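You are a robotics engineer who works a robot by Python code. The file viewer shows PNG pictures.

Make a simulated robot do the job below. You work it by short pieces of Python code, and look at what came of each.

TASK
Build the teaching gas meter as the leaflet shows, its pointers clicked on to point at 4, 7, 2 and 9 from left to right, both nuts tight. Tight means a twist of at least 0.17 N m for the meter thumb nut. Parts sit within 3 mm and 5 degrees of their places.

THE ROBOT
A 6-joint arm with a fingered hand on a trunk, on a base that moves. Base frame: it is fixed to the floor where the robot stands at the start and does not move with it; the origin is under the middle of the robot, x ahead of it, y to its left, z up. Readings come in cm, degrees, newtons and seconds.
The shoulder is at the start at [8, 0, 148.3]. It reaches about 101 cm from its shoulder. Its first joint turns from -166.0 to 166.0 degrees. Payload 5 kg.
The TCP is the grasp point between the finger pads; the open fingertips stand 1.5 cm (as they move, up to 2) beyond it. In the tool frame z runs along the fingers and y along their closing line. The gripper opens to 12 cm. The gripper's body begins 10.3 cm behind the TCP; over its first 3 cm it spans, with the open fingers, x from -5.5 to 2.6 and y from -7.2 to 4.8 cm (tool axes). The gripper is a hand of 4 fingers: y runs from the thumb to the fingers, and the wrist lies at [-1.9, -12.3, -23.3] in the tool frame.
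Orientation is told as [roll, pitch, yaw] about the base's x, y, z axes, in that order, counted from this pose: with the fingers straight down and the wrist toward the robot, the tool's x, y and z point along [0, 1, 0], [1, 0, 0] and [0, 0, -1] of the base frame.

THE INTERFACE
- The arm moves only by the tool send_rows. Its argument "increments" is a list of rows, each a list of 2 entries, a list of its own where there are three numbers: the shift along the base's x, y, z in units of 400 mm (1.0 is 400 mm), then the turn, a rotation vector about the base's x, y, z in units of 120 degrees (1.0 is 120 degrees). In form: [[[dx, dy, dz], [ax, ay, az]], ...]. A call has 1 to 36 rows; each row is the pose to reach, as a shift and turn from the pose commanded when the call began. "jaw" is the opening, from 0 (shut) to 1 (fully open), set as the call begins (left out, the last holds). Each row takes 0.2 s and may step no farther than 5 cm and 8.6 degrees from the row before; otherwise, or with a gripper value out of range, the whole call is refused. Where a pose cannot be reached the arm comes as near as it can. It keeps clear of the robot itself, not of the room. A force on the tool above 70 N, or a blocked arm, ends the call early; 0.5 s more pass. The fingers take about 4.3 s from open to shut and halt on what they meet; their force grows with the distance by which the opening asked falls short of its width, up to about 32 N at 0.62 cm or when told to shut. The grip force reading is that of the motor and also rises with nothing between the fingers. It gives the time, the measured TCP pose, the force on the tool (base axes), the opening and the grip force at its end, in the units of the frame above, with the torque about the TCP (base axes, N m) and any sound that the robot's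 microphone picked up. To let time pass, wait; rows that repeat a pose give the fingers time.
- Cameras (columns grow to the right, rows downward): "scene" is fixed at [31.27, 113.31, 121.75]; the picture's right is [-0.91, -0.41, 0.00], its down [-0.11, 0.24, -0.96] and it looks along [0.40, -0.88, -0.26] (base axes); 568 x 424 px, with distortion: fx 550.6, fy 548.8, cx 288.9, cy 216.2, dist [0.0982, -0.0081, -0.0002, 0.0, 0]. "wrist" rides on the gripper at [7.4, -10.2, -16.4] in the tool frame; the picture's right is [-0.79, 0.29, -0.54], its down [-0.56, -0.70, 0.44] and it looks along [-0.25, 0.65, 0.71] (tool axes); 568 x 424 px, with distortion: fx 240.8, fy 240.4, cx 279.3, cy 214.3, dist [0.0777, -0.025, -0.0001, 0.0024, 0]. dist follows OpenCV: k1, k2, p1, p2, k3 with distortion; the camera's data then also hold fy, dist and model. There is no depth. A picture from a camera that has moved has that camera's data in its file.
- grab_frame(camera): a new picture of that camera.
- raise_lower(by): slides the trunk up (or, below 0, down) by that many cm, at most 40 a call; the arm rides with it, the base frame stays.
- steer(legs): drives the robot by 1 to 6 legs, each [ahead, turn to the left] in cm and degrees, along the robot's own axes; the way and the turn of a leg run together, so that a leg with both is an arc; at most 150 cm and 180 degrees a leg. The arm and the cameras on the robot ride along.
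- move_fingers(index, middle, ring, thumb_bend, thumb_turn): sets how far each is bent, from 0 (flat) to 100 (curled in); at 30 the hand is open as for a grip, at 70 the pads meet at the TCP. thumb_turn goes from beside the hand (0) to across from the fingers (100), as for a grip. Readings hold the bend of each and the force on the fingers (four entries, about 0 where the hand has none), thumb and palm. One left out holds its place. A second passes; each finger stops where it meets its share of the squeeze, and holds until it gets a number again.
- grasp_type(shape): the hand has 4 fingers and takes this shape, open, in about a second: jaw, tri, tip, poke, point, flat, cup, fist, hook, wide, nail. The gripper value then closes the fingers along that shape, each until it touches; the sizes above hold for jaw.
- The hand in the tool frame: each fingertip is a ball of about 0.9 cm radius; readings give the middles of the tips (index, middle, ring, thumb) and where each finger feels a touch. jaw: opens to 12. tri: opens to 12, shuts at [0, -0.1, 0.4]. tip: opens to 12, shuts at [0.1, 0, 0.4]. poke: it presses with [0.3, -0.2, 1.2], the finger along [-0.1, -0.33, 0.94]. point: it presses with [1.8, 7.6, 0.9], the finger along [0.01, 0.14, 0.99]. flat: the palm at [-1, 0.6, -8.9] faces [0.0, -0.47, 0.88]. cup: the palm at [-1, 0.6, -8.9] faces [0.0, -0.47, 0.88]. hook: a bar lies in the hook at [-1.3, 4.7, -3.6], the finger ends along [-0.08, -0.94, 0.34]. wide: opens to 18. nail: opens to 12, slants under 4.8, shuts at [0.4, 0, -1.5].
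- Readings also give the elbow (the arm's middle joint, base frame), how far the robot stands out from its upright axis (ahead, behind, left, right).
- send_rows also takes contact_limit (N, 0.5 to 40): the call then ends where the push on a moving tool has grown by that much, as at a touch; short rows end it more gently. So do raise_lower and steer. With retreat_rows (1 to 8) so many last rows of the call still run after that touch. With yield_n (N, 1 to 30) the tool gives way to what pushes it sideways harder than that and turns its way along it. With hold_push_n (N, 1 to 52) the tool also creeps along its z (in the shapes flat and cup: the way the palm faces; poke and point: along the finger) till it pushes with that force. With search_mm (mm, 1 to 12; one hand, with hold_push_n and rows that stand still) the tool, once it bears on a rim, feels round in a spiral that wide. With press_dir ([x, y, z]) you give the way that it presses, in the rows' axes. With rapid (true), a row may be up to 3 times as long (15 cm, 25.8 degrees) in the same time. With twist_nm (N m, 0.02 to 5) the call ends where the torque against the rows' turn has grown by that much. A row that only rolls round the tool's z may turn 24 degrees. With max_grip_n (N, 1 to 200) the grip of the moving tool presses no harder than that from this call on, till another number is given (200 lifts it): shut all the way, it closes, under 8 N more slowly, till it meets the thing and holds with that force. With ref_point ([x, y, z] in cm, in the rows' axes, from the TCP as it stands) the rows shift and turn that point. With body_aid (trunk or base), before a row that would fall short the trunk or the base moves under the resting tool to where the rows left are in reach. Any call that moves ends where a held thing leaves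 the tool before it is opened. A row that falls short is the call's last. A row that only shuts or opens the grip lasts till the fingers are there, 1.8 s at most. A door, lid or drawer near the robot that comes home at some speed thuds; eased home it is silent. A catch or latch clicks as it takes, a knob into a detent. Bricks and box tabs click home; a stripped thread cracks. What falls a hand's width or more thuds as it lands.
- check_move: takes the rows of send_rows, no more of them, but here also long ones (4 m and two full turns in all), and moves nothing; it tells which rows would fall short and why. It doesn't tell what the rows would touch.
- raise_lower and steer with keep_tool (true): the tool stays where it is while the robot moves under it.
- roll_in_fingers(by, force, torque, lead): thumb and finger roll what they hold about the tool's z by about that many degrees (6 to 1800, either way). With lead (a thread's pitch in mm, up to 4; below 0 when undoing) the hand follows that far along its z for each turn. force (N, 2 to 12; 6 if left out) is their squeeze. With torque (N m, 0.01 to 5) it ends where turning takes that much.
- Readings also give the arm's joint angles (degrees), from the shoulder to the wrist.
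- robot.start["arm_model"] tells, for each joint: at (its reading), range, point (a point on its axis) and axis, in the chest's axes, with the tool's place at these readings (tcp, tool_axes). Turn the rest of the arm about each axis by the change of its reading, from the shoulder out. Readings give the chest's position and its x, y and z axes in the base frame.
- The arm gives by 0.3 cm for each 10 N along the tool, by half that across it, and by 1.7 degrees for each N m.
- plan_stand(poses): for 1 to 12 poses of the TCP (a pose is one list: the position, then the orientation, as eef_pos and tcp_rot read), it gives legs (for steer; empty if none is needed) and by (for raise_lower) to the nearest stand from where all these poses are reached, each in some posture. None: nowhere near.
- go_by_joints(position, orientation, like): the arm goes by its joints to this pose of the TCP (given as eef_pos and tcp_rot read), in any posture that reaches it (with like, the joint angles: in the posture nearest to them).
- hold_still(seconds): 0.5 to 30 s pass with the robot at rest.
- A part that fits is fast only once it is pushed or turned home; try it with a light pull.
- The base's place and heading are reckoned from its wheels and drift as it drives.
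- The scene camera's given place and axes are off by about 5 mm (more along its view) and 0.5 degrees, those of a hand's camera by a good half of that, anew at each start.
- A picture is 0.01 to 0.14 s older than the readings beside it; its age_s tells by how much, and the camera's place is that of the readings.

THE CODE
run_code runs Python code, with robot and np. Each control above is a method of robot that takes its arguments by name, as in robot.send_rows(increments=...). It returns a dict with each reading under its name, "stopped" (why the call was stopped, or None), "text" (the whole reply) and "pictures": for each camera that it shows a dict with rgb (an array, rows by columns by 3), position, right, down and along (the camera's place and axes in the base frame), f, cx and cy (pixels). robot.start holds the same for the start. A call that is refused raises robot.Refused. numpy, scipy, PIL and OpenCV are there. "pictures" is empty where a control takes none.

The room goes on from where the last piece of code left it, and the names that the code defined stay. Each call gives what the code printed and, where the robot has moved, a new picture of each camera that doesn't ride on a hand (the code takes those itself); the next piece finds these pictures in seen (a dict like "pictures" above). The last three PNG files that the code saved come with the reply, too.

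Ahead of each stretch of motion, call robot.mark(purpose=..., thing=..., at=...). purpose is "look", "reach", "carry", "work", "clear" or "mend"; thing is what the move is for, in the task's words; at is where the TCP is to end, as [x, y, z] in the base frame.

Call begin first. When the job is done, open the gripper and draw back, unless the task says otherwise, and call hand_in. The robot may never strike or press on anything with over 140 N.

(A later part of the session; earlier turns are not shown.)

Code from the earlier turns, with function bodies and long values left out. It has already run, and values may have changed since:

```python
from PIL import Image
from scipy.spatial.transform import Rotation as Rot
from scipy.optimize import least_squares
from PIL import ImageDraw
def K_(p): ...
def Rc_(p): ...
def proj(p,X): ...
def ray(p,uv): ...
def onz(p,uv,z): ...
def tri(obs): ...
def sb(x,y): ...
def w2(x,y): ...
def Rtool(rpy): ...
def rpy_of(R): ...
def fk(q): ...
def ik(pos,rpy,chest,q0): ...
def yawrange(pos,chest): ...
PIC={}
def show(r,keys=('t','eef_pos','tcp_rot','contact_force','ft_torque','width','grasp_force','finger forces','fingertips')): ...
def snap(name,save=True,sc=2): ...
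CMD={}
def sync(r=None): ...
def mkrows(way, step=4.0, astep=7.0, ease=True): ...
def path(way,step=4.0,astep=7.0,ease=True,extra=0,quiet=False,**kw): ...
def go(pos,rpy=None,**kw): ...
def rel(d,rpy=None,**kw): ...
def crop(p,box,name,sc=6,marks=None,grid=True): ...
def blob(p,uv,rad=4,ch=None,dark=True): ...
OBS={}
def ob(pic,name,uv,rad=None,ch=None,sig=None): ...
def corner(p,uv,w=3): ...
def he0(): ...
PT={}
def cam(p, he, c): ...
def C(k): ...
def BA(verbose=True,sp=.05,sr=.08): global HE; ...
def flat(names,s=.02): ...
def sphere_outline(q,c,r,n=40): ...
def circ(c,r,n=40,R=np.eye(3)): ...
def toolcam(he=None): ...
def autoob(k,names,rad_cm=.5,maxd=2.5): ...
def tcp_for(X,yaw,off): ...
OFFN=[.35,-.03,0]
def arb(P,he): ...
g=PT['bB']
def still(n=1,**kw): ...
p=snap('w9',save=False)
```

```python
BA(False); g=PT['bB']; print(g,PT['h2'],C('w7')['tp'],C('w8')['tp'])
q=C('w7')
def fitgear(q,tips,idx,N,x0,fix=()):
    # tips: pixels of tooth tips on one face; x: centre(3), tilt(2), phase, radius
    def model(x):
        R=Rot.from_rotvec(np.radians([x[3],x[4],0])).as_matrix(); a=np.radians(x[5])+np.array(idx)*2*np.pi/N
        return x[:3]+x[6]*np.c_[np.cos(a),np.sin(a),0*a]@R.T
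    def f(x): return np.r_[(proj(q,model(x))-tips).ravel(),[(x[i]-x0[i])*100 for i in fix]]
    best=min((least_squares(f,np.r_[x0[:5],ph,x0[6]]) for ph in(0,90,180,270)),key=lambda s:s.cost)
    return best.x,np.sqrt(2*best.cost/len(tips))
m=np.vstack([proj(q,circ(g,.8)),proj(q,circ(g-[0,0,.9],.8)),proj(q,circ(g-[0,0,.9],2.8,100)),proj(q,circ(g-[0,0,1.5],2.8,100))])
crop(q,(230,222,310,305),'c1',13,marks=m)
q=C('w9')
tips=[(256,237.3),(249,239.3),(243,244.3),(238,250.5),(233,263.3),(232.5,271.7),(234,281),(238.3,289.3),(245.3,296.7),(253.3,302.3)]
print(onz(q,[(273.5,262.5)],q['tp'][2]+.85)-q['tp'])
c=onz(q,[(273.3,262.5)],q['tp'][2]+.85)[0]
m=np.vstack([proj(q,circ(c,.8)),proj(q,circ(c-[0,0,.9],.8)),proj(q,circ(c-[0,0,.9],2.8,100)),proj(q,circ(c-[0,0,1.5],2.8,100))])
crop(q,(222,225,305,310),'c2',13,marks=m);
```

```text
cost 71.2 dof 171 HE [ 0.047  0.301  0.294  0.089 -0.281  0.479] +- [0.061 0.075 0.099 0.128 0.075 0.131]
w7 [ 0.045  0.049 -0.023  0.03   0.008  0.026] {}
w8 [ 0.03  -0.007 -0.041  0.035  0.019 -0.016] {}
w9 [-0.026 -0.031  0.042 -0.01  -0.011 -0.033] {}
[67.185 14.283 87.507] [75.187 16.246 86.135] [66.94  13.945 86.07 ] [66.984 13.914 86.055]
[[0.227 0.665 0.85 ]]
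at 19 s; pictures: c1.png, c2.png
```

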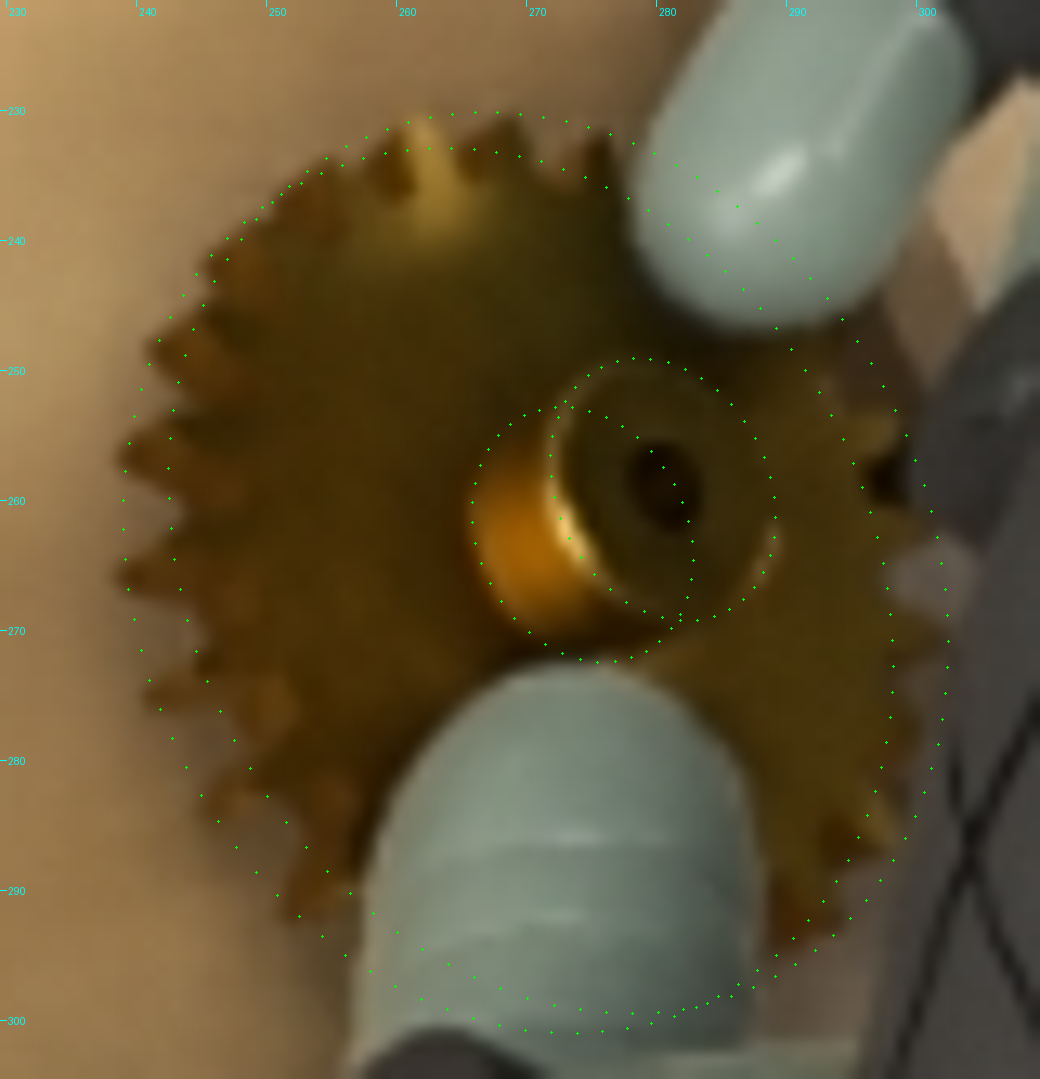

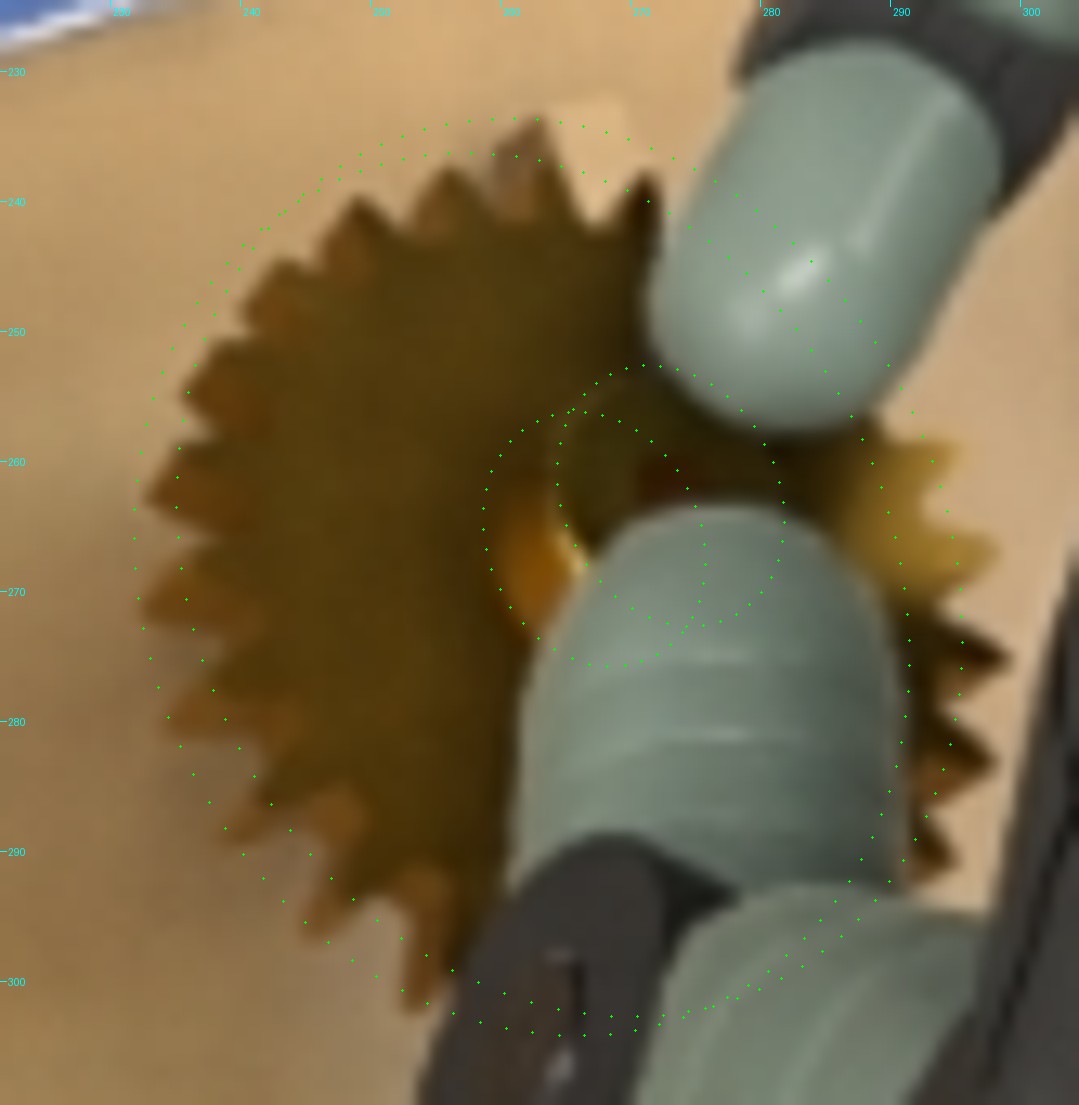

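```python
r=robot.hold_still(seconds=1.0); show(r)
p=snap('w10',save=False); crop(p,(222,225,305,310),'c1',13)
print(np.abs(p['rgb'][235:300,230:300].astype(int)-PIC['w9']['rgb'][235:300,230:300]).mean())
tc=toolcam()
# tooth tips: top face (t) or bottom face (b)
obs=[((271.3,237.6),0,0),((256,237.3),2,0),((249,239.5),3,0),((243.3,244.3),4,0),((235.3,255),5,1),((232.5,263),6,1),((232.3,271.7),7,1),((233.8,281),8,1),((238.3,289.3),9,1),((245,296.7),10,1),((253,302.3),11,1),((295.5,258.6),-4,0),((298.3,267),-5,0),((299.4,275.3),-6,0),((298.3,283.3),-7,0),((295.3,290.8),-8,0)]
def fitg(q,obs,N,rad,x0,up=-1):
    def model(x):
        R=Rot.from_rotvec(np.radians([x[3],x[4],0])).as_matrix(); a=np.radians(x[5])+up*np.array([o[1] for o in obs])*2*np.pi/N
        return x[:3]+np.c_[rad*np.cos(a),rad*np.sin(a),[-up*(.9+.6*o[2]) for o in obs]]@R.T
    f=lambda x:(proj(q,model(x))-np.array([o[0] for o in obs])).ravel()
    b=min((least_squares(f,np.r_[x0,0,0,ph]) for ph in(0,90,180,270)),key=lambda s:s.cost)
    return b.x,np.sqrt(b.cost/len(obs))
for N in(24,25,26): print(N,fitg(tc,obs,N,2.84,[.45,-.3,-.9]))
```

```text
stopped: None | t=19.8 eef_pos=[66.94, 13.95, 89.96] tcp_rot=[0.1, -0.1, -44.9] contact_force=[0.7, 0.2, -1.6] ft_torque=[0.0, 0.0, 0.0] width=0.62 grasp_force=10.3 finger forces=[8.4, 0.0, 0.0, 0.0, 8.0, 0.0] fingertips=[[0.64, 1.13, -1.37], [-1.16, -0.34, -6.98], [-3.33, -0.49, -7.66], [0.29, -1.53, -1.56]]
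   > mean force: [-0.02, -0.36, -1.43]
   > touch: [[0.4, 0.43, -0.75], -, -, [0.5, -1.07, -0.67]]
6.118168498168498
24 (array([ 0.564, -0.28 , -0.598, -0.62 , -9.667, 75.832]), np.float64(0.3271305761269906))
25 (array([ 0.522, -0.577, -1.044,  1.942, -3.897, 73.17 ]), np.float64(0.7665072446671867))
26 (array([  0.574,  -0.915,  -1.613,   5.791,  -0.009, 431.321]), np.float64(1.3833437122062513))
at 20 s; pictures: scene, c1.png
```

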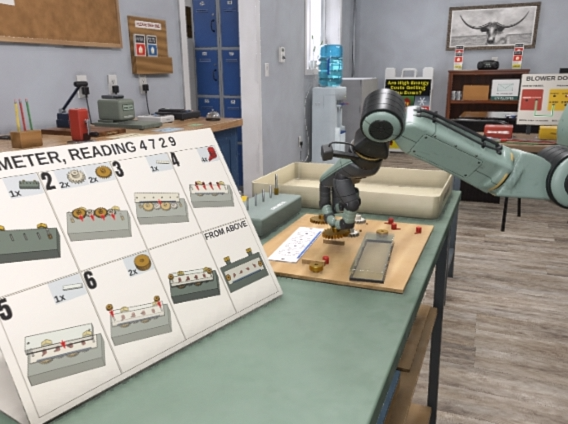

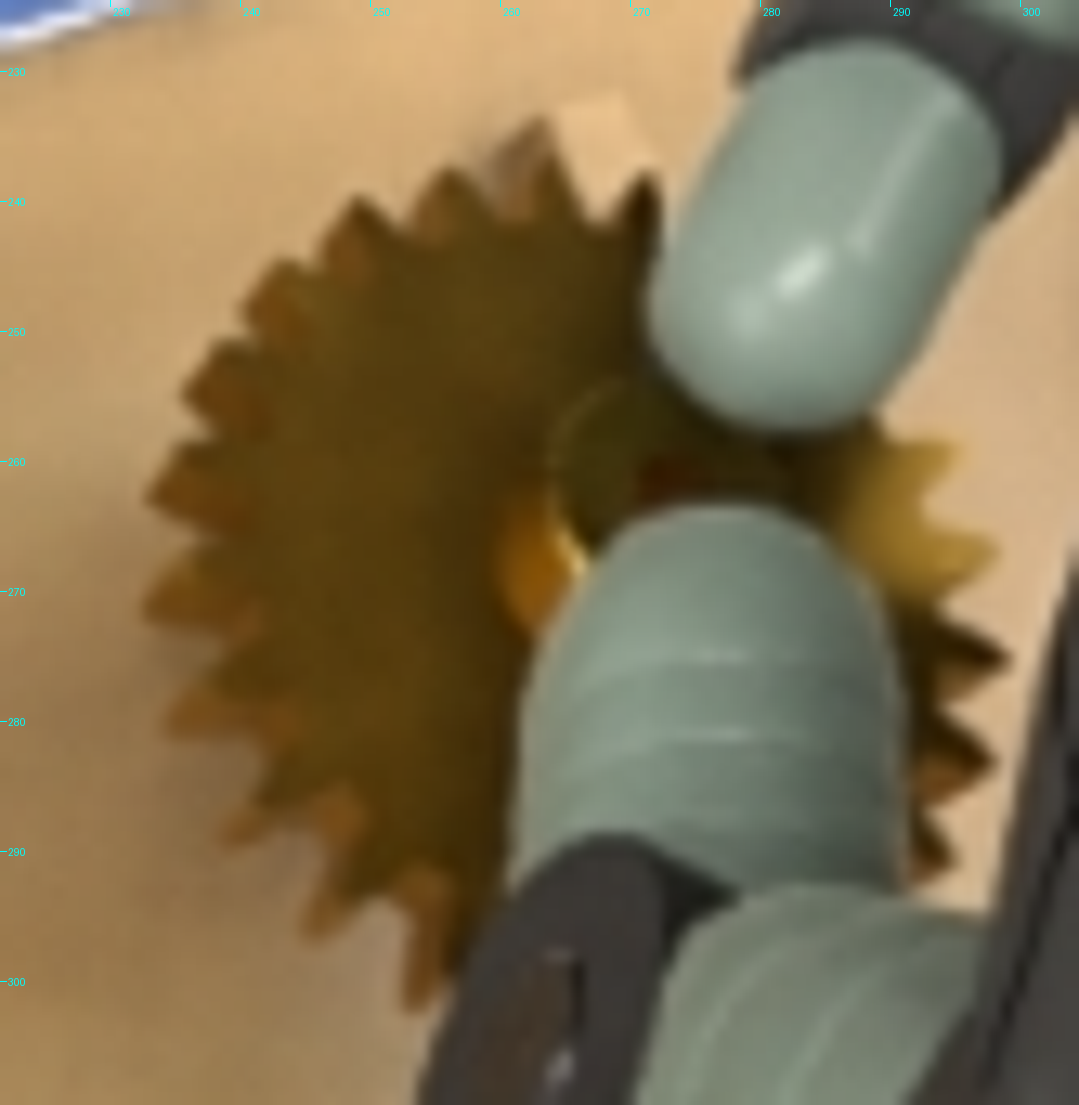

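```python
xg,_=fitg(tc,obs,24,2.82,[.45,-.3,-.9]); print(xg)
def held(xg,L=1.5):
    Rg=Rot.from_rotvec(np.radians([xg[3],xg[4],0])).as_matrix(); return Rg,xg[:3]+Rg@[0,0,L]
Rg,bot=held(xg)
Rt=Rtool([0,0,-10])@Rg.T; rp=rpy_of(Rt); print(rp,bot)
A=PT['a1t']; tgt=A+[0,0,.6]-Rt@bot; print(A,tgt)
r=path([([72,11.5,94.5],[rp[0]*.3,rp[1]*.3,-36]),([84,tgt[1],95.3],rp),(tgt+[-1,0,.6],rp),(tgt,rp)],step=2.2,astep=4)
p=snap('w11'); 
```

```text
[ 0.612 -0.346 -0.714 -0.568 -9.646 75.838]
[ 9.646  0.565 -9.952] [ 0.361 -0.331  0.764]
[91.418  6.371 92.647] [91.667  5.836 93.937]
stopped: None | t=23.4 eef_pos=[91.76, 5.77, 93.93] tcp_rot=[9.4, 0.9, -9.8] contact_force=[-0.3, 0.1, -0.2] ft_torque=[0.0, 0.01, 0.0] width=0.62 grasp_force=10.2 finger forces=[8.5, 0.1, 0.1, 0.0, 8.1, 0.0] fingertips=[[0.64, 1.13, -1.37], [-1.16, -0.34, -6.98], [-3.33, -0.49, -7.66], [0.29, -1.53, -1.56]]
   > touch: [[0.37, 0.49, -0.74], -, -, [0.51, -0.91, -0.72]]
   > joints allow a turn about the tool's z of: [70.0, -70.0]
at 23 s; pictures: scene, w11.png
```

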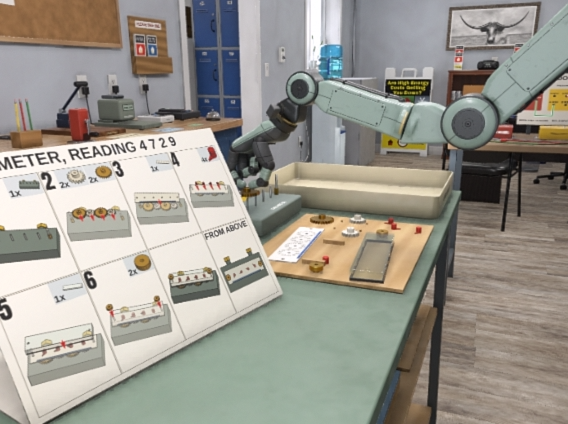

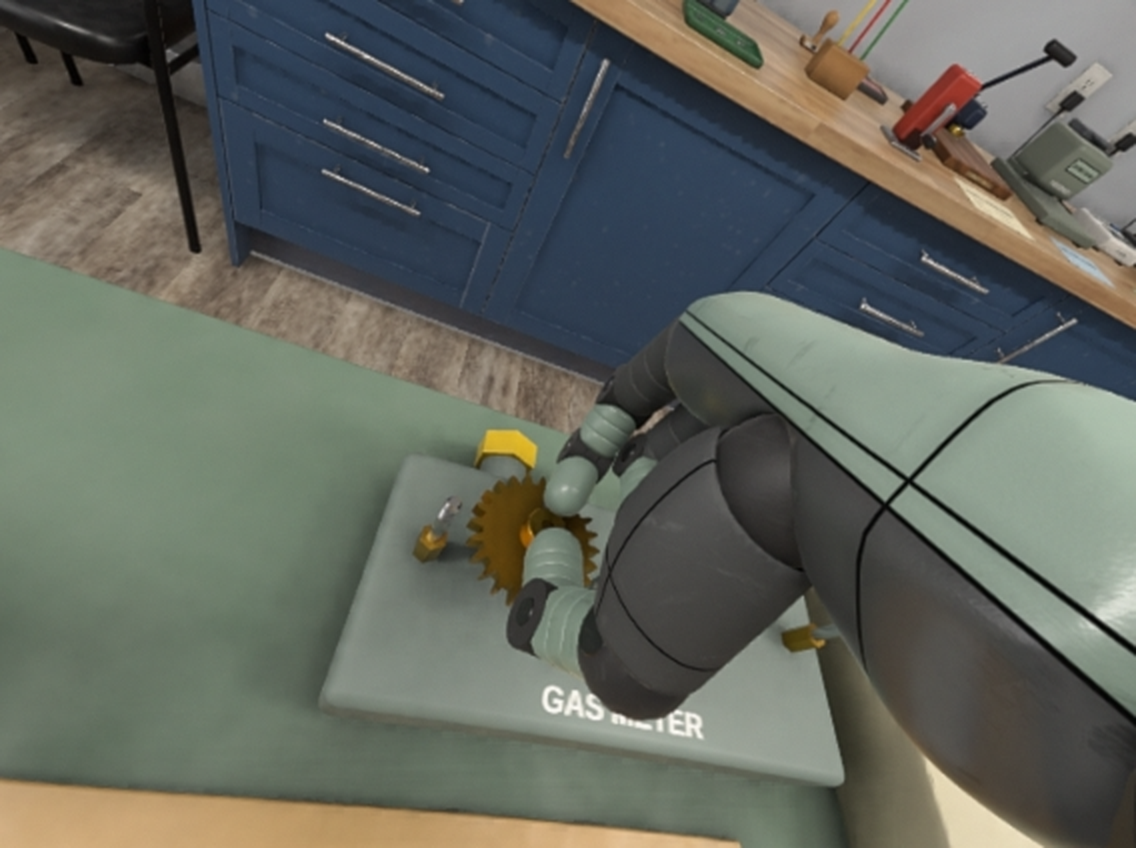

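```python
def montage(ims,name):
    W=sum(i.width for i in ims)+4*(len(ims)-1);H=max(i.height for i in ims); o=Image.new('RGB',(W,H));x=0
    for i in ims: o.paste(i,(x,0)); x+=i.width+4
    o.save(name+'.png')
def around(q,X,hw,hh=None,sc=10,marks=None):
    u,v=proj(q,X)[0]; hh=hh or hw
    return crop(q,(round(u)-hw,round(v)-hh,round(u)+hw,round(v)+hh),None,sc,marks)
def postmarks(q,n):
    T=PT[n]; zb=PT['a1b'][2]
    return np.vstack([proj(q,circ(T,.25,12)),proj(q,T),proj(q,circ([T[0],T[1],zb],.55,20)),proj(q,circ([T[0],T[1],zb+1.8],.55,20))])
q=C('w11'); m=np.vstack([postmarks(q,'a0t'),postmarks(q,'a5t'),[o[0] for o in obs]])
montage([crop(q,(200,230,305,305),None,10,m),around(q,PT['a5t']-[0,0,3.3],20,20,marks=m)],'c1')
```

```text
at 23 s; pictures: c1.png
```

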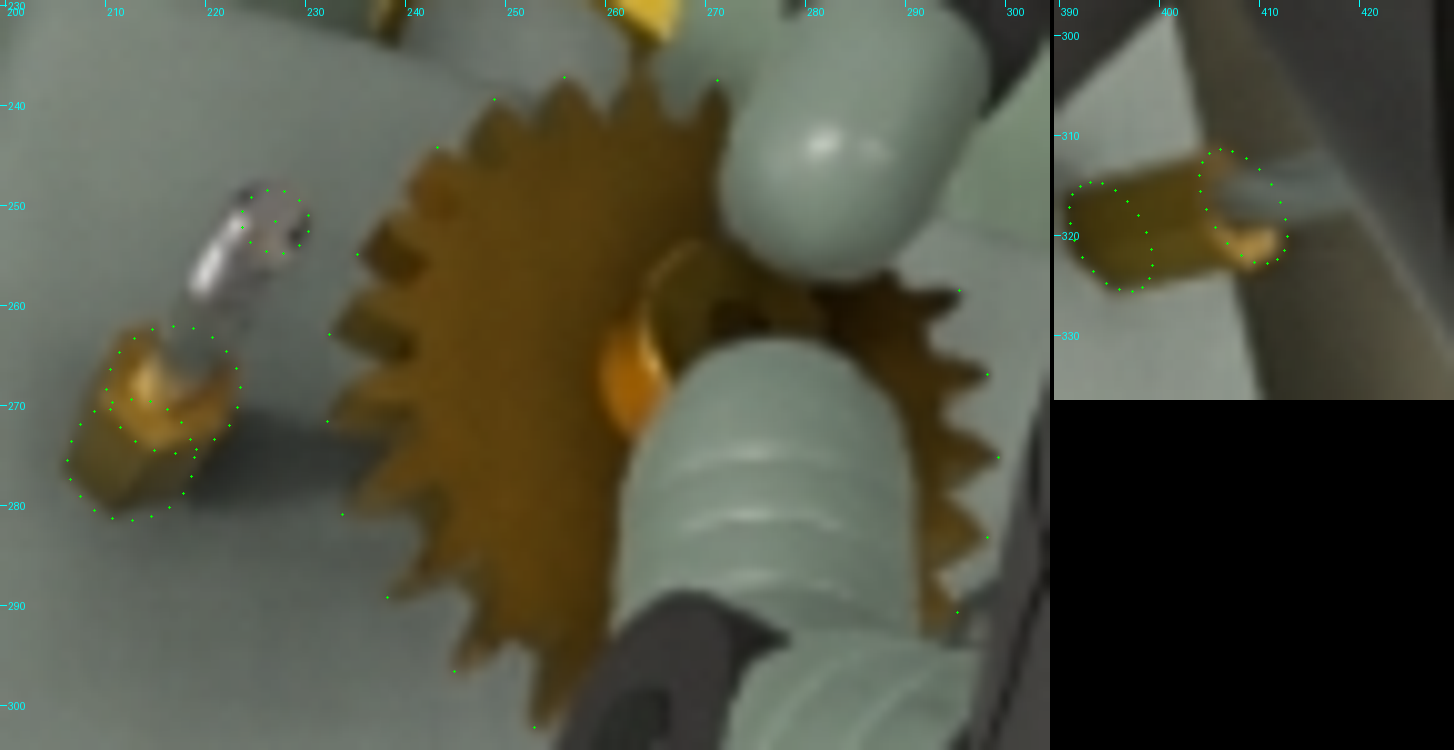

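```python
ob('w11','a0t',(226.9,251.9),sig=.3)
BA(False)
xg,_=fitg(toolcam(),obs,24,2.835,[.45,-.3,-.9]); Rg,bot=held(xg)
q=C('w11'); B=q['tp']+q['tR']@bot; e=PT['a1t']-B; print(xg,B,e, q['tR']@Rg@[0,0,1])
c=CMD['p'].copy()
r=path([(c+[e[0],e[1],-.3],None),(c+[e[0],e[1],-1.5],None)],step=.15,ease=False,contact_limit=2)
p=snap('w12',save=False); q=C('w12'); m=np.vstack([postmarks(q,'a0t'),postmarks(q,'a5t'),[o[0] for o in obs]])
print(q['tp']+q['tR']@bot-PT['a1t'])
montage([crop(q,(200,225,305,305),None,8,m)],'c1')
```

```text
cost 71.2 dof 173 HE [ 0.043  0.305  0.299  0.09  -0.281  0.472] +- [0.056 0.065 0.095 0.122 0.075 0.102]
w8 [ 0.03  -0.007 -0.041  0.034  0.019 -0.016] {}
w9 [-0.027 -0.031  0.042 -0.01  -0.011 -0.032] {}
w11 [ 0.004 -0.003  0.002  0.001  0.    -0.001] {}
[  0.573  -0.292  -0.622  -0.608  -9.662 435.826] [91.565  6.356 93.16 ] [-0.154  0.018 -0.514] [-0.005 -0.001 -1.   ]
stopped: None | t=25.9 eef_pos=[91.71, 5.85, 92.42] tcp_rot=[9.6, 0.7, -9.9] contact_force=[-0.2, -0.7, 0.0] ft_torque=[0.0, 0.0, 0.01] width=0.58 grasp_force=10.3 finger forces=[8.5, 0.0, 0.0, 0.0, 8.5, 0.0] fingertips=[[0.55, 1.07, -1.32], [-1.16, -0.34, -6.98], [-3.33, -0.49, -7.66], [0.38, -1.65, -1.59]]
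   > touch: [[0.27, 0.48, -0.71], -, -, [0.24, -1.03, -0.57]]
   > joints allow a turn about the tool's z of: [70.0, -70.0]
[ 0.034  0.044 -1.117]
at 26 s; pictures: scene, c1.png
```

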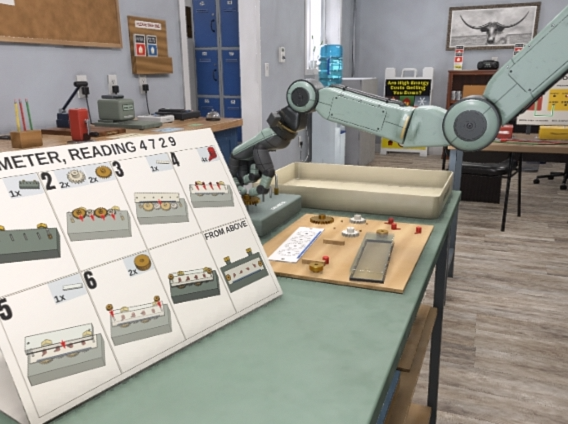

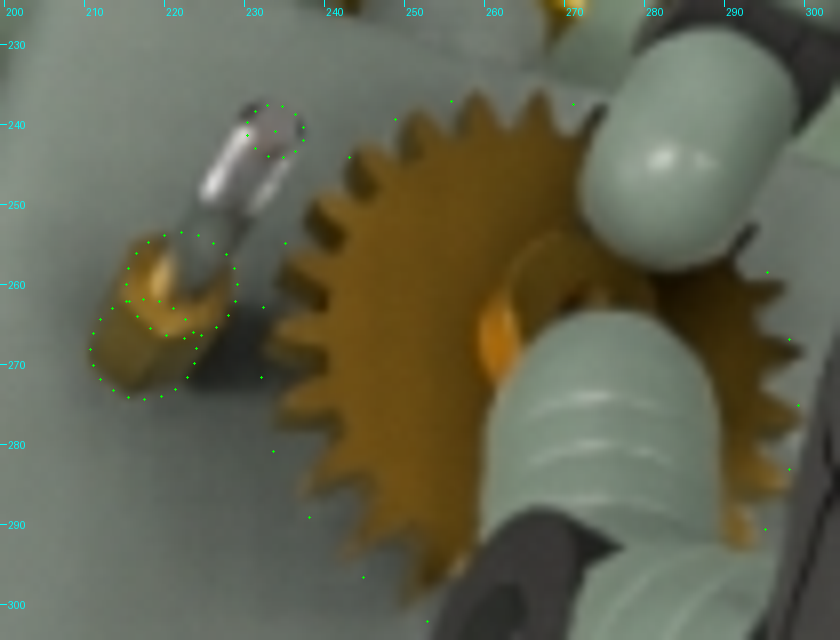

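```python
r=rel([0,0,-1.9],step=.3,ease=False,contact_limit=2.5)
p=snap('w13',save=False); q=C('w13'); m=np.vstack([postmarks(q,'a0t'),proj(q,circ(PT['a1b'],2.83,80)),proj(q,circ(PT['a1t'],.2,10))])
print(q['tp']+q['tR']@bot-PT['a1b'])
montage([crop(q,(200,215,305,305),None,7,m)],'c1')
```

```text
stopped: stopped in row 4: the force on the tool changed by as much as was asked; the commanded pose now lies on the row's line, as far along as the tool got | t=27.3 eef_pos=[91.66, 5.83, 91.63] tcp_rot=[9.5, 0.8, -9.9] contact_force=[1.6, -1.8, -2.1] ft_torque=[0.0, 0.04, 0.02] width=0.58 grasp_force=10.1 finger forces=[9.7, 0.0, 0.0, 0.0, 8.5, 0.0] fingertips=[[0.55, 1.07, -1.32], [-1.16, -0.34, -6.98], [-3.33, -0.49, -7.66], [0.48, -1.6, -1.6]]
   > touch: [[0.28, 0.51, -0.66], -, -, [0.34, -1.02, -0.62]]
   > joints allow a turn about the tool's z of: [70.0, -70.0]
   > stopped in row 4: the force on the tool changed by as much as was asked; the commanded pose now lies on the row's line, as far along as the tool got
[0.056 0.025 1.182]
at 27 s; pictures: scene, c1.png
```

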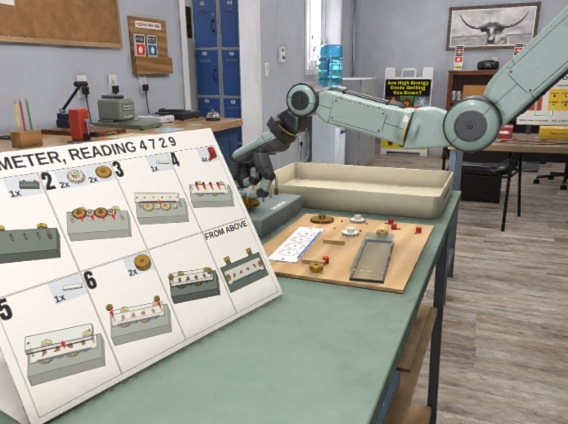

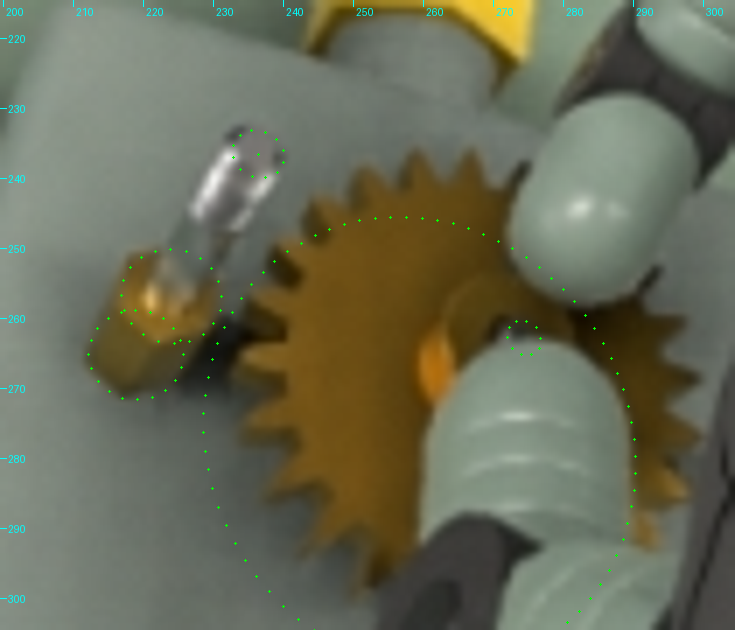

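```python
r=path([(CMD['p']+[.04,-.07,-.2],None),(CMD['p']+[.04,-.07,-1.1],None)],step=.3,ease=False,contact_limit=4)
robot.mark(purpose='clear',thing='brass gear',at=list(CMD['p']+[0,0,5]))
r=still(1,jaw=2.4/12)
p=snap('w14',save=False); q=C('w14'); m=np.vstack([postmarks(q,'a0t'),proj(q,circ(PT['a1b'],2.83,80)),proj(q,circ(PT['a1t'],.2,10))])
montage([crop(q,(200,205,305,305),None,7,m)],'c1')
```

```text
stopped: None | t=28.6 eef_pos=[91.73, 5.87, 90.67] tcp_rot=[9.5, 0.7, -9.9] contact_force=[0.5, 1.0, -1.3] ft_torque=[-0.02, 0.01, -0.04] width=0.53 grasp_force=10.1 finger forces=[8.7, 0.1, 0.0, 0.0, 9.2, 0.1] fingertips=[[0.55, 1.07, -1.32], [-1.16, -0.34, -6.98], [-3.33, -0.49, -7.66], [0.48, -1.6, -1.6]]
   > touch: [[0.34, 0.47, -0.56], -, -, [0.24, -0.94, -0.62]]
   > joints allow a turn about the tool's z of: [70.0, -60.0]
stopped: None | t=30.1 eef_pos=[91.73, 5.84, 90.72] tcp_rot=[9.5, 0.7, -9.9] contact_force=[0.1, 0.3, 0.6] ft_torque=[0.01, 0.0, 0.02] width=2.46 grasp_force=0.1 finger forces=[0.1, 0.0, 0.0, 0.1, 0.0, 0.1] fingertips=[[0.41, 2.06, -1.51], [-1.17, -0.5, -5.65], [-3.35, -0.82, -6.63], [0.27, -2.12, -1.67]]
   > mean force: [0.05, -0.25, -0.42]
   > joints allow a turn about the tool's z of: [70.0, -60.0]
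at 30 s; pictures: scene, c1.png
```

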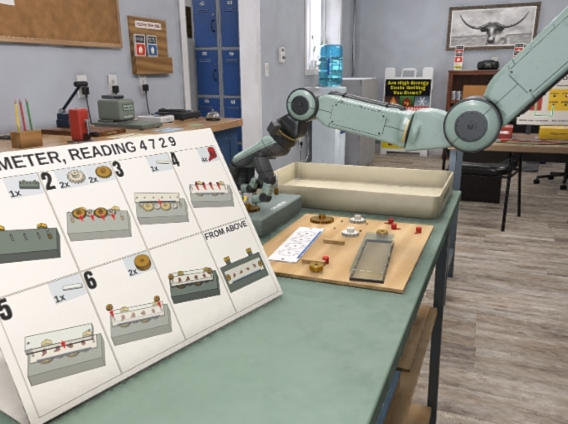

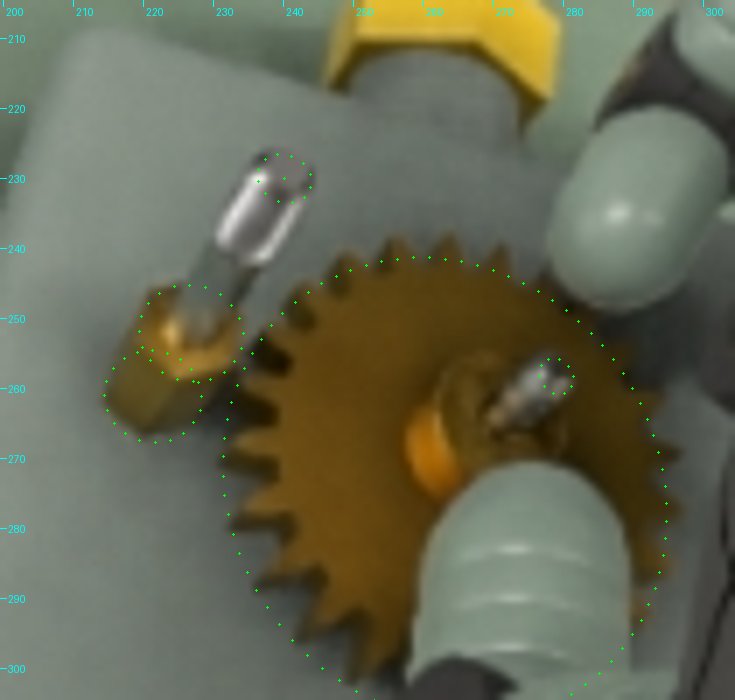

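```python
def pose_for(X,rpy,off): return np.array(X,float)-Rtool(rpy)@np.array(off,float)
OFFB=[.38,-.1,-1.55]
g=PT['wB']; rp=[0,-4,40]
robot.mark(purpose='reach',thing='white gear',at=list(pose_for(g,rp,OFFB)))
c=CMD['p'].copy()
r=path([(c+[0,0,3.2],None),(c+[-6,-.5,3.8],[6,0,-2]),(pose_for(g+[2,0,4],rp,OFFB),rp),(pose_for(g+[0,0,1.4],rp,OFFB),rp)],step=3,astep=7)
p=snap('w15'); autoob('w15',['wB','h0','h1','h2']); 
```

```text
stopped: None | t=33.0 eef_pos=[67.94, 3.57, 87.47] tcp_rot=[-0.2, -4.2, 40.1] contact_force=[-1.0, -0.1, 0.4] ft_torque=[-0.01, 0.0, -0.01] width=2.46 grasp_force=0.1 finger forces=[0.1, 0.0, 0.0, 0.0, 0.0, 0.0] fingertips=[[0.41, 2.06, -1.51], [-1.17, -0.5, -5.65], [-3.29, -0.8, -6.45], [0.27, -2.12, -1.67]]
   > joints allow a turn about the tool's z of: [130.0, -70.0]
w15 wB [0.37 0.87] | w15 h0 [0.03 0.84] | w15 h1 [0.01 0.74] | w15 h2 [0.13 0.92] |
at 33 s; pictures: scene, w15.png
```

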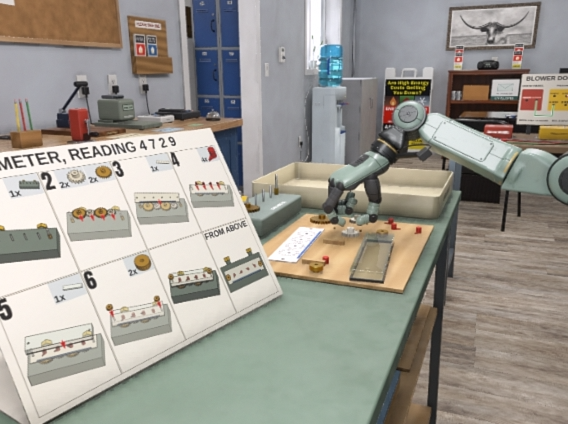

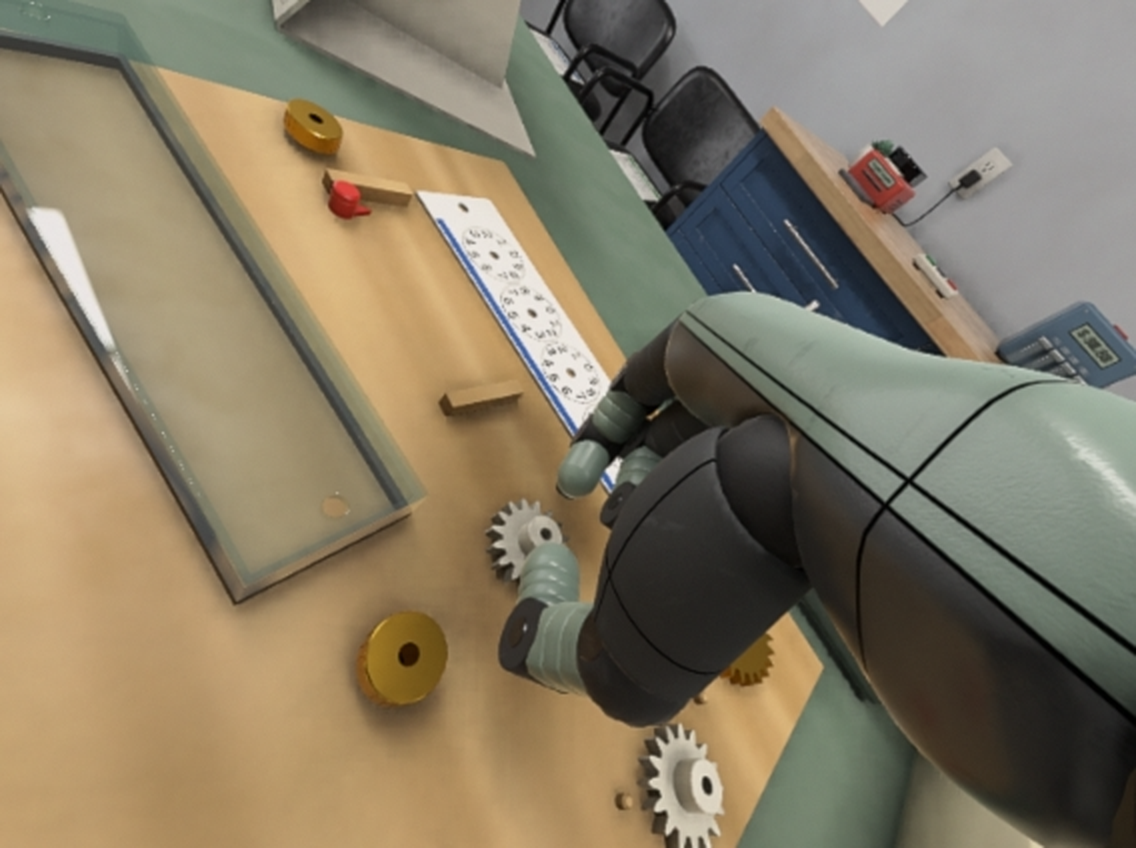

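```python
autoob('w15',['h3','wA','n1','n2'])
for k in list(OBS):
    if k[1] in('wA','wB','n1','n2','bA'): OBS[k]=(OBS[k][0],.35)
BA(False)
q=C('w15'); g=PT['wB']; e=g-(q['tp']+q['tR']@OFFB); print(g,e)
c=CMD['p'].copy()
r=path([(c+[e[0],e[1],-.5],None),(c+[e[0],e[1],e[2]-.3],None)],step=.2,ease=False,contact_limit=2.5)
r=still(2,jaw=0,max_grip_n=6)
p=snap('w16',save=False); crop(p,(230,220,320,310),'c1',8);
```

```text
w15 h3 [-0.02  0.7 ] | w15 wA [-2.13  1.69] | w15 n1 [1.16 1.21] | w15 n2 [0.18 1.03] | 
cost 76.3 dof 187 HE [ 0.052  0.329  0.331  0.072 -0.317  0.465] +- [0.05  0.053 0.087 0.103 0.07  0.1  ]
w9 [-0.019 -0.025  0.037 -0.008 -0.01  -0.028] {}
w11 [ 0.004 -0.008  0.003  0.001  0.    -0.001] {}
w15 [-0.023  0.034  0.035  0.032 -0.035 -0.047] {}
[67.575  3.703 87.497] [ 0.16  -0.068 -1.562]
stopped: stopped in row 10: the force on the tool changed by as much as was asked; the commanded pose now lies on the row's line, as far along as the tool got | t=35.6 eef_pos=[68.1, 3.65, 86.03] tcp_rot=[-0.1, -4.0, 40.1] contact_force=[-0.6, -0.2, 1.7] ft_torque=[-0.03, -0.01, -0.01] width=2.45 grasp_force=0.1 finger forces=[0.0, 0.0, 0.0, 0.0, 1.7, 0.0] fingertips=[[0.41, 2.06, -1.51], [-1.17, -0.5, -5.65], [-3.29, -0.8, -6.45], [0.27, -2.12, -1.67]]
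   > touch: [-, -, -, [-0.02, -2.1, -0.68]]
   > joints allow a turn about the tool's z of: [130.0, -70.0]
   > stopped in row 10: the force on the tool changed by as much as was asked; the commanded pose now lies on the row's line, as far along as the tool got
stopped: None | t=37.1 eef_pos=[68.12, 3.65, 85.98] tcp_rot=[-0.1, -4.0, 40.1] contact_force=[-0.7, 0.2, 0.8] ft_torque=[-0.03, 0.04, 0.05] width=1.09 grasp_force=5.5 finger forces=[3.9, 0.0, 0.0, 0.1, 4.6, 0.0] fingertips=[[0.45, 1.31, -1.52], [-1.12, -0.35, -6.42], [-3.29, -0.84, -7.28], [0.32, -1.69, -1.71]]
   > mean force: [-0.29, 0.06, 1.06]
   > touch: [[0.53, 0.58, -1.48], -, -, [0.3, -1.03, -1.56]]
   > joints allow a turn about the tool's z of: [130.0, -70.0]
at 37 s; pictures: scene, c1.png
```

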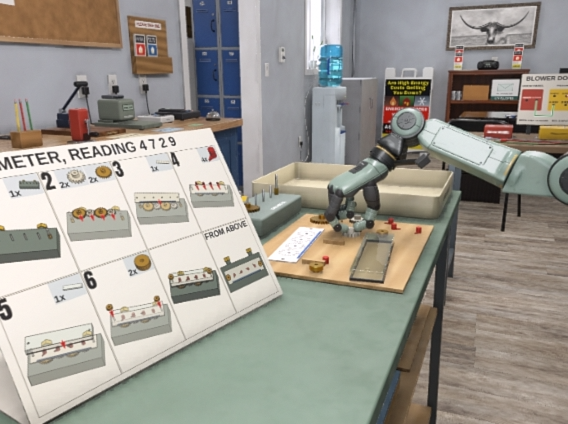

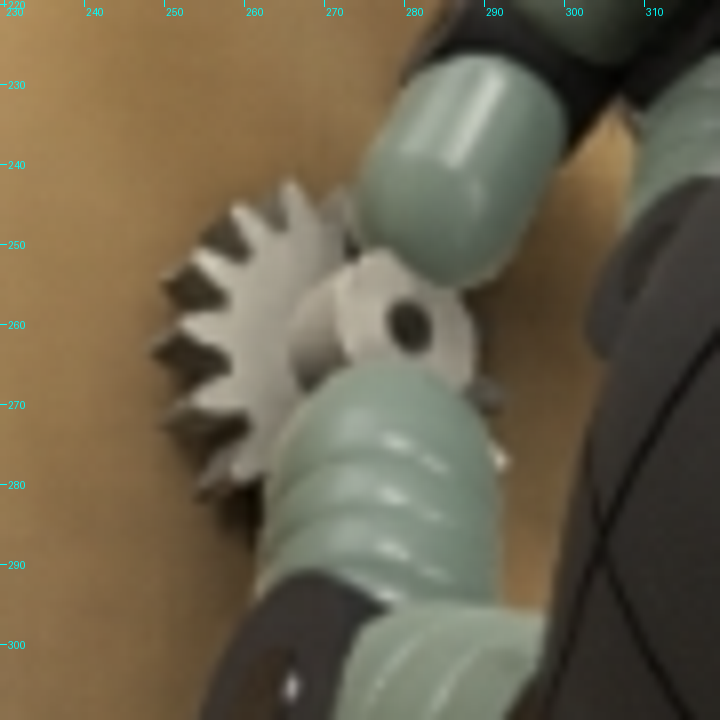

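```python
from scipy.ndimage import map_coordinates
def samp(q,uv):
    im=q['rgb'].astype(float); return np.stack([map_coordinates(im[...,c],[uv[...,1],uv[...,0]],order=3,mode='nearest') for c in range(3)],-1)
def ortho(q,c,half=3.5,res=.02,R=np.eye(3),hy=None):
    # top view of the plane through c: up is +x, left is +y
    hy=hy or half
    a=np.arange(half,-half-1e-6,-res); b=np.arange(hy,-hy-1e-6,-res); X,Y=np.meshgrid(a,b,indexing='ij')
    P=np.array(c)+np.c_[X.ravel(),Y.ravel(),0*X.ravel()]@R.T
    return Image.fromarray(np.clip(samp(q,proj(q,P).reshape(X.shape+(2,))),0,255).astype(np.uint8))
def phase(q,c,N,rs,a0,a1,fn):
    a=np.radians(np.linspace(a0,a1,400)); out=[]
    for r_ in rs:
        v=fn(samp(q,proj(q,np.array(c)+r_*np.c_[np.cos(a),np.sin(a),0*a]))); v=v-np.polyval(np.polyfit(a,v,2),a)
        z=(v*np.hanning(400)*np.exp(1j*N*a)).sum(); out.append((round(np.degrees(np.angle(z))/N,1),round(abs(z)/100,1)))
    return out
def spokes(im,N,ph,r0,r1,res=.02):
    d=ImageDraw.Draw(im); cx=(im.width-1)/2; cy=(im.height-1)/2
    for k in range(N):
        a=np.radians(ph+360*k/N); d.line([(cx-r0*np.sin(a)/res,cy-r0*np.cos(a)/res),(cx-r1*np.sin(a)/res,cy-r1*np.cos(a)/res)],fill=(0,255,0))
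    d.ellipse([cx-1,cy-1,cx+1,cy+1],fill=(0,255,0)); return im
autoob('w16',['h0','h1','h2','n1','n2']); BA(False)
q=C('w16'); u0=blob(q,(280.5,260),4.2); G=onz(q,u0,PT['wB'][2])[0]; gt=q['tR'].T@(G-q['tp']); print(u0,G,gt)
robot.mark(purpose='carry',thing='white gear',at=[91.7,1.7,89.7])
r=rel([0,0,3.5],step=.8,ease=False)
p=snap('w17',save=False); print(blob(p,u0,4.2))
br=lambda v:v.mean(-1)
print(phase(q,G-[0,0,.9],16,[1.65,1.75,1.85],70,180,br))
q14=C('w14'); print(phase(q14,PT['a1b']+[0,0,.6],24,[2.55,2.65,2.75],-20,30,lambda v:v[...,0]-v[...,2]),phase(q14,PT['a1b']+[0,0,.6],24,[2.5,2.6,2.7],50,150,lambda v:v[...,0]-v[...,1]))
montage([crop(p,(240,230,300,295),None,6),ortho(q,G-[0,0,.9],2.5,.0125),ortho(q14,PT['a1b']+[0,0,.6],3.5,.0175)],'c1')
```

```text
w16 h0 [-0.31 -0.36] | w16 h1 [-0.36 -0.56] | w16 h2 [-0.42 -0.57] | w16 n1 [-0.54 -1.53] | w16 n2 [-0.01 -0.34] | 
cost 80.2 dof 197 HE [ 0.061  0.297  0.309  0.045 -0.312  0.471] +- [0.048 0.05  0.085 0.096 0.067 0.1  ]
w11 [ 0.005 -0.002  0.003  0.001  0.    -0.001] {}
w15 [-0.017  0.064  0.037  0.028 -0.04  -0.044] {}
w16 [-0.002 -0.056  0.015  0.005 -0.008  0.011] {}
[280.897 260.419] [67.485  3.669 87.522] [ 0.413 -0.22  -1.531]
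stopped: None | t=38.6 eef_pos=[67.98, 3.61, 89.49] tcp_rot=[-0.1, -4.2, 40.1] contact_force=[0.5, 0.2, -0.7] ft_torque=[0.01, 0.02, -0.01] width=0.95 grasp_force=5.5 finger forces=[4.5, 0.0, 0.0, 0.0, 4.8, 0.1] fingertips=[[0.44, 1.17, -1.5], [-1.07, -0.26, -6.85], [-3.34, -0.62, -7.87], [0.32, -1.69, -1.71]]
   > touch: [[0.44, 0.47, -1.47], -, -, [0.15, -0.9, -1.61]]
   > joints allow a turn about the tool's z of: [120.0, -60.0]
[280.281 260.748]
[(np.float64(-5.8), np.float64(61.1)), (np.float64(-5.9), np.float64(63.7)), (np.float64(-5.8), np.float64(60.0))]
[(np.float64(2.8), np.float64(17.4)), (np.float64(2.5), np.float64(17.6)), (np.float64(2.2), np.float64(14.5))] [(np.float64(-0.7), np.float64(7.2)), (np.float64(-0.4), np.float64(8.5)), (np.float64(0.0), np.float64(8.2))]
at 39 s; pictures: scene, c1.png
```

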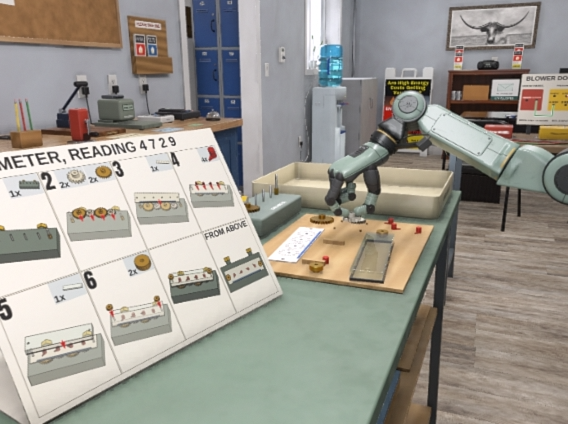

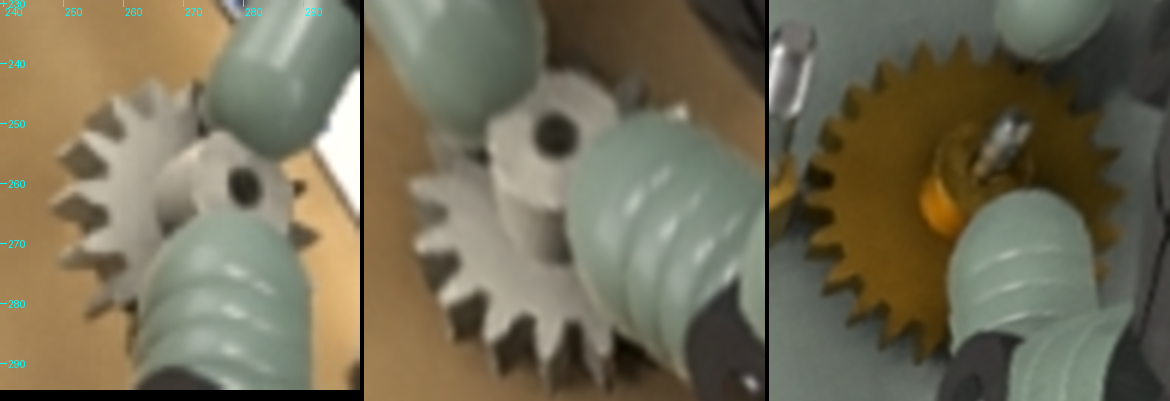

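```python
def inhand(u,gt,up):
    tc=toolcam(); d=ray(tc,u)[0]; t=((gt-tc['position'])@up)/(d@up); return tc['position']+t*d
up=q['tR'].T@[0,0,1]; top=inhand(blob(p,u0,4.2),gt,up); bot=top-1.5*up; print(top,bot)
rp=[0,-4,38.4]; tgt=pose_for(PT['a2t']+[0,0,.6],rp,bot); print(tgt)
r=path([([76,2.8,92.6],rp),(tgt+[-3,0,.8],rp),(tgt,rp)],step=3)
p=snap('w18',save=False); q=C('w18')
def arbmarks(q): return np.vstack([postmarks(q,'a0t'),postmarks(q,'a5t')]+[proj(q,circ(PT['a%d%s'%(i,s)],.2,10)) for i in(1,2,3,4) for s in'tb'])
print(blob(p,u0,4.2),q['tp']+q['tR']@bot-PT['a2t'])
crop(q,(195,165,375,400),'c1',6,arbmarks(q));
```

```text
[ 0.456 -0.278 -1.535] [ 0.461 -0.383 -0.039]
[92.234  1.878 93.246]
stopped: None | t=41.1 eef_pos=[92.01, 1.8, 93.17] tcp_rot=[0.2, -3.9, 38.3] contact_force=[-0.1, -0.6, 0.4] ft_torque=[0.03, 0.0, 0.03] width=0.95 grasp_force=5.8 finger forces=[5.3, 0.0, 0.1, 0.0, 5.3, 0.0] fingertips=[[0.44, 1.17, -1.5], [-1.07, -0.26, -6.85], [-3.34, -0.62, -7.87], [0.38, -1.62, -1.75]]
   > touch: [[0.64, 0.56, -1.47], -, -, [0.33, -0.88, -1.57]]
   > joints allow a turn about the tool's z of: [120.0, -20.0]
[279.887 260.25 ] [-0.231 -0.127  0.515]
at 41 s; pictures: scene, c1.png
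```

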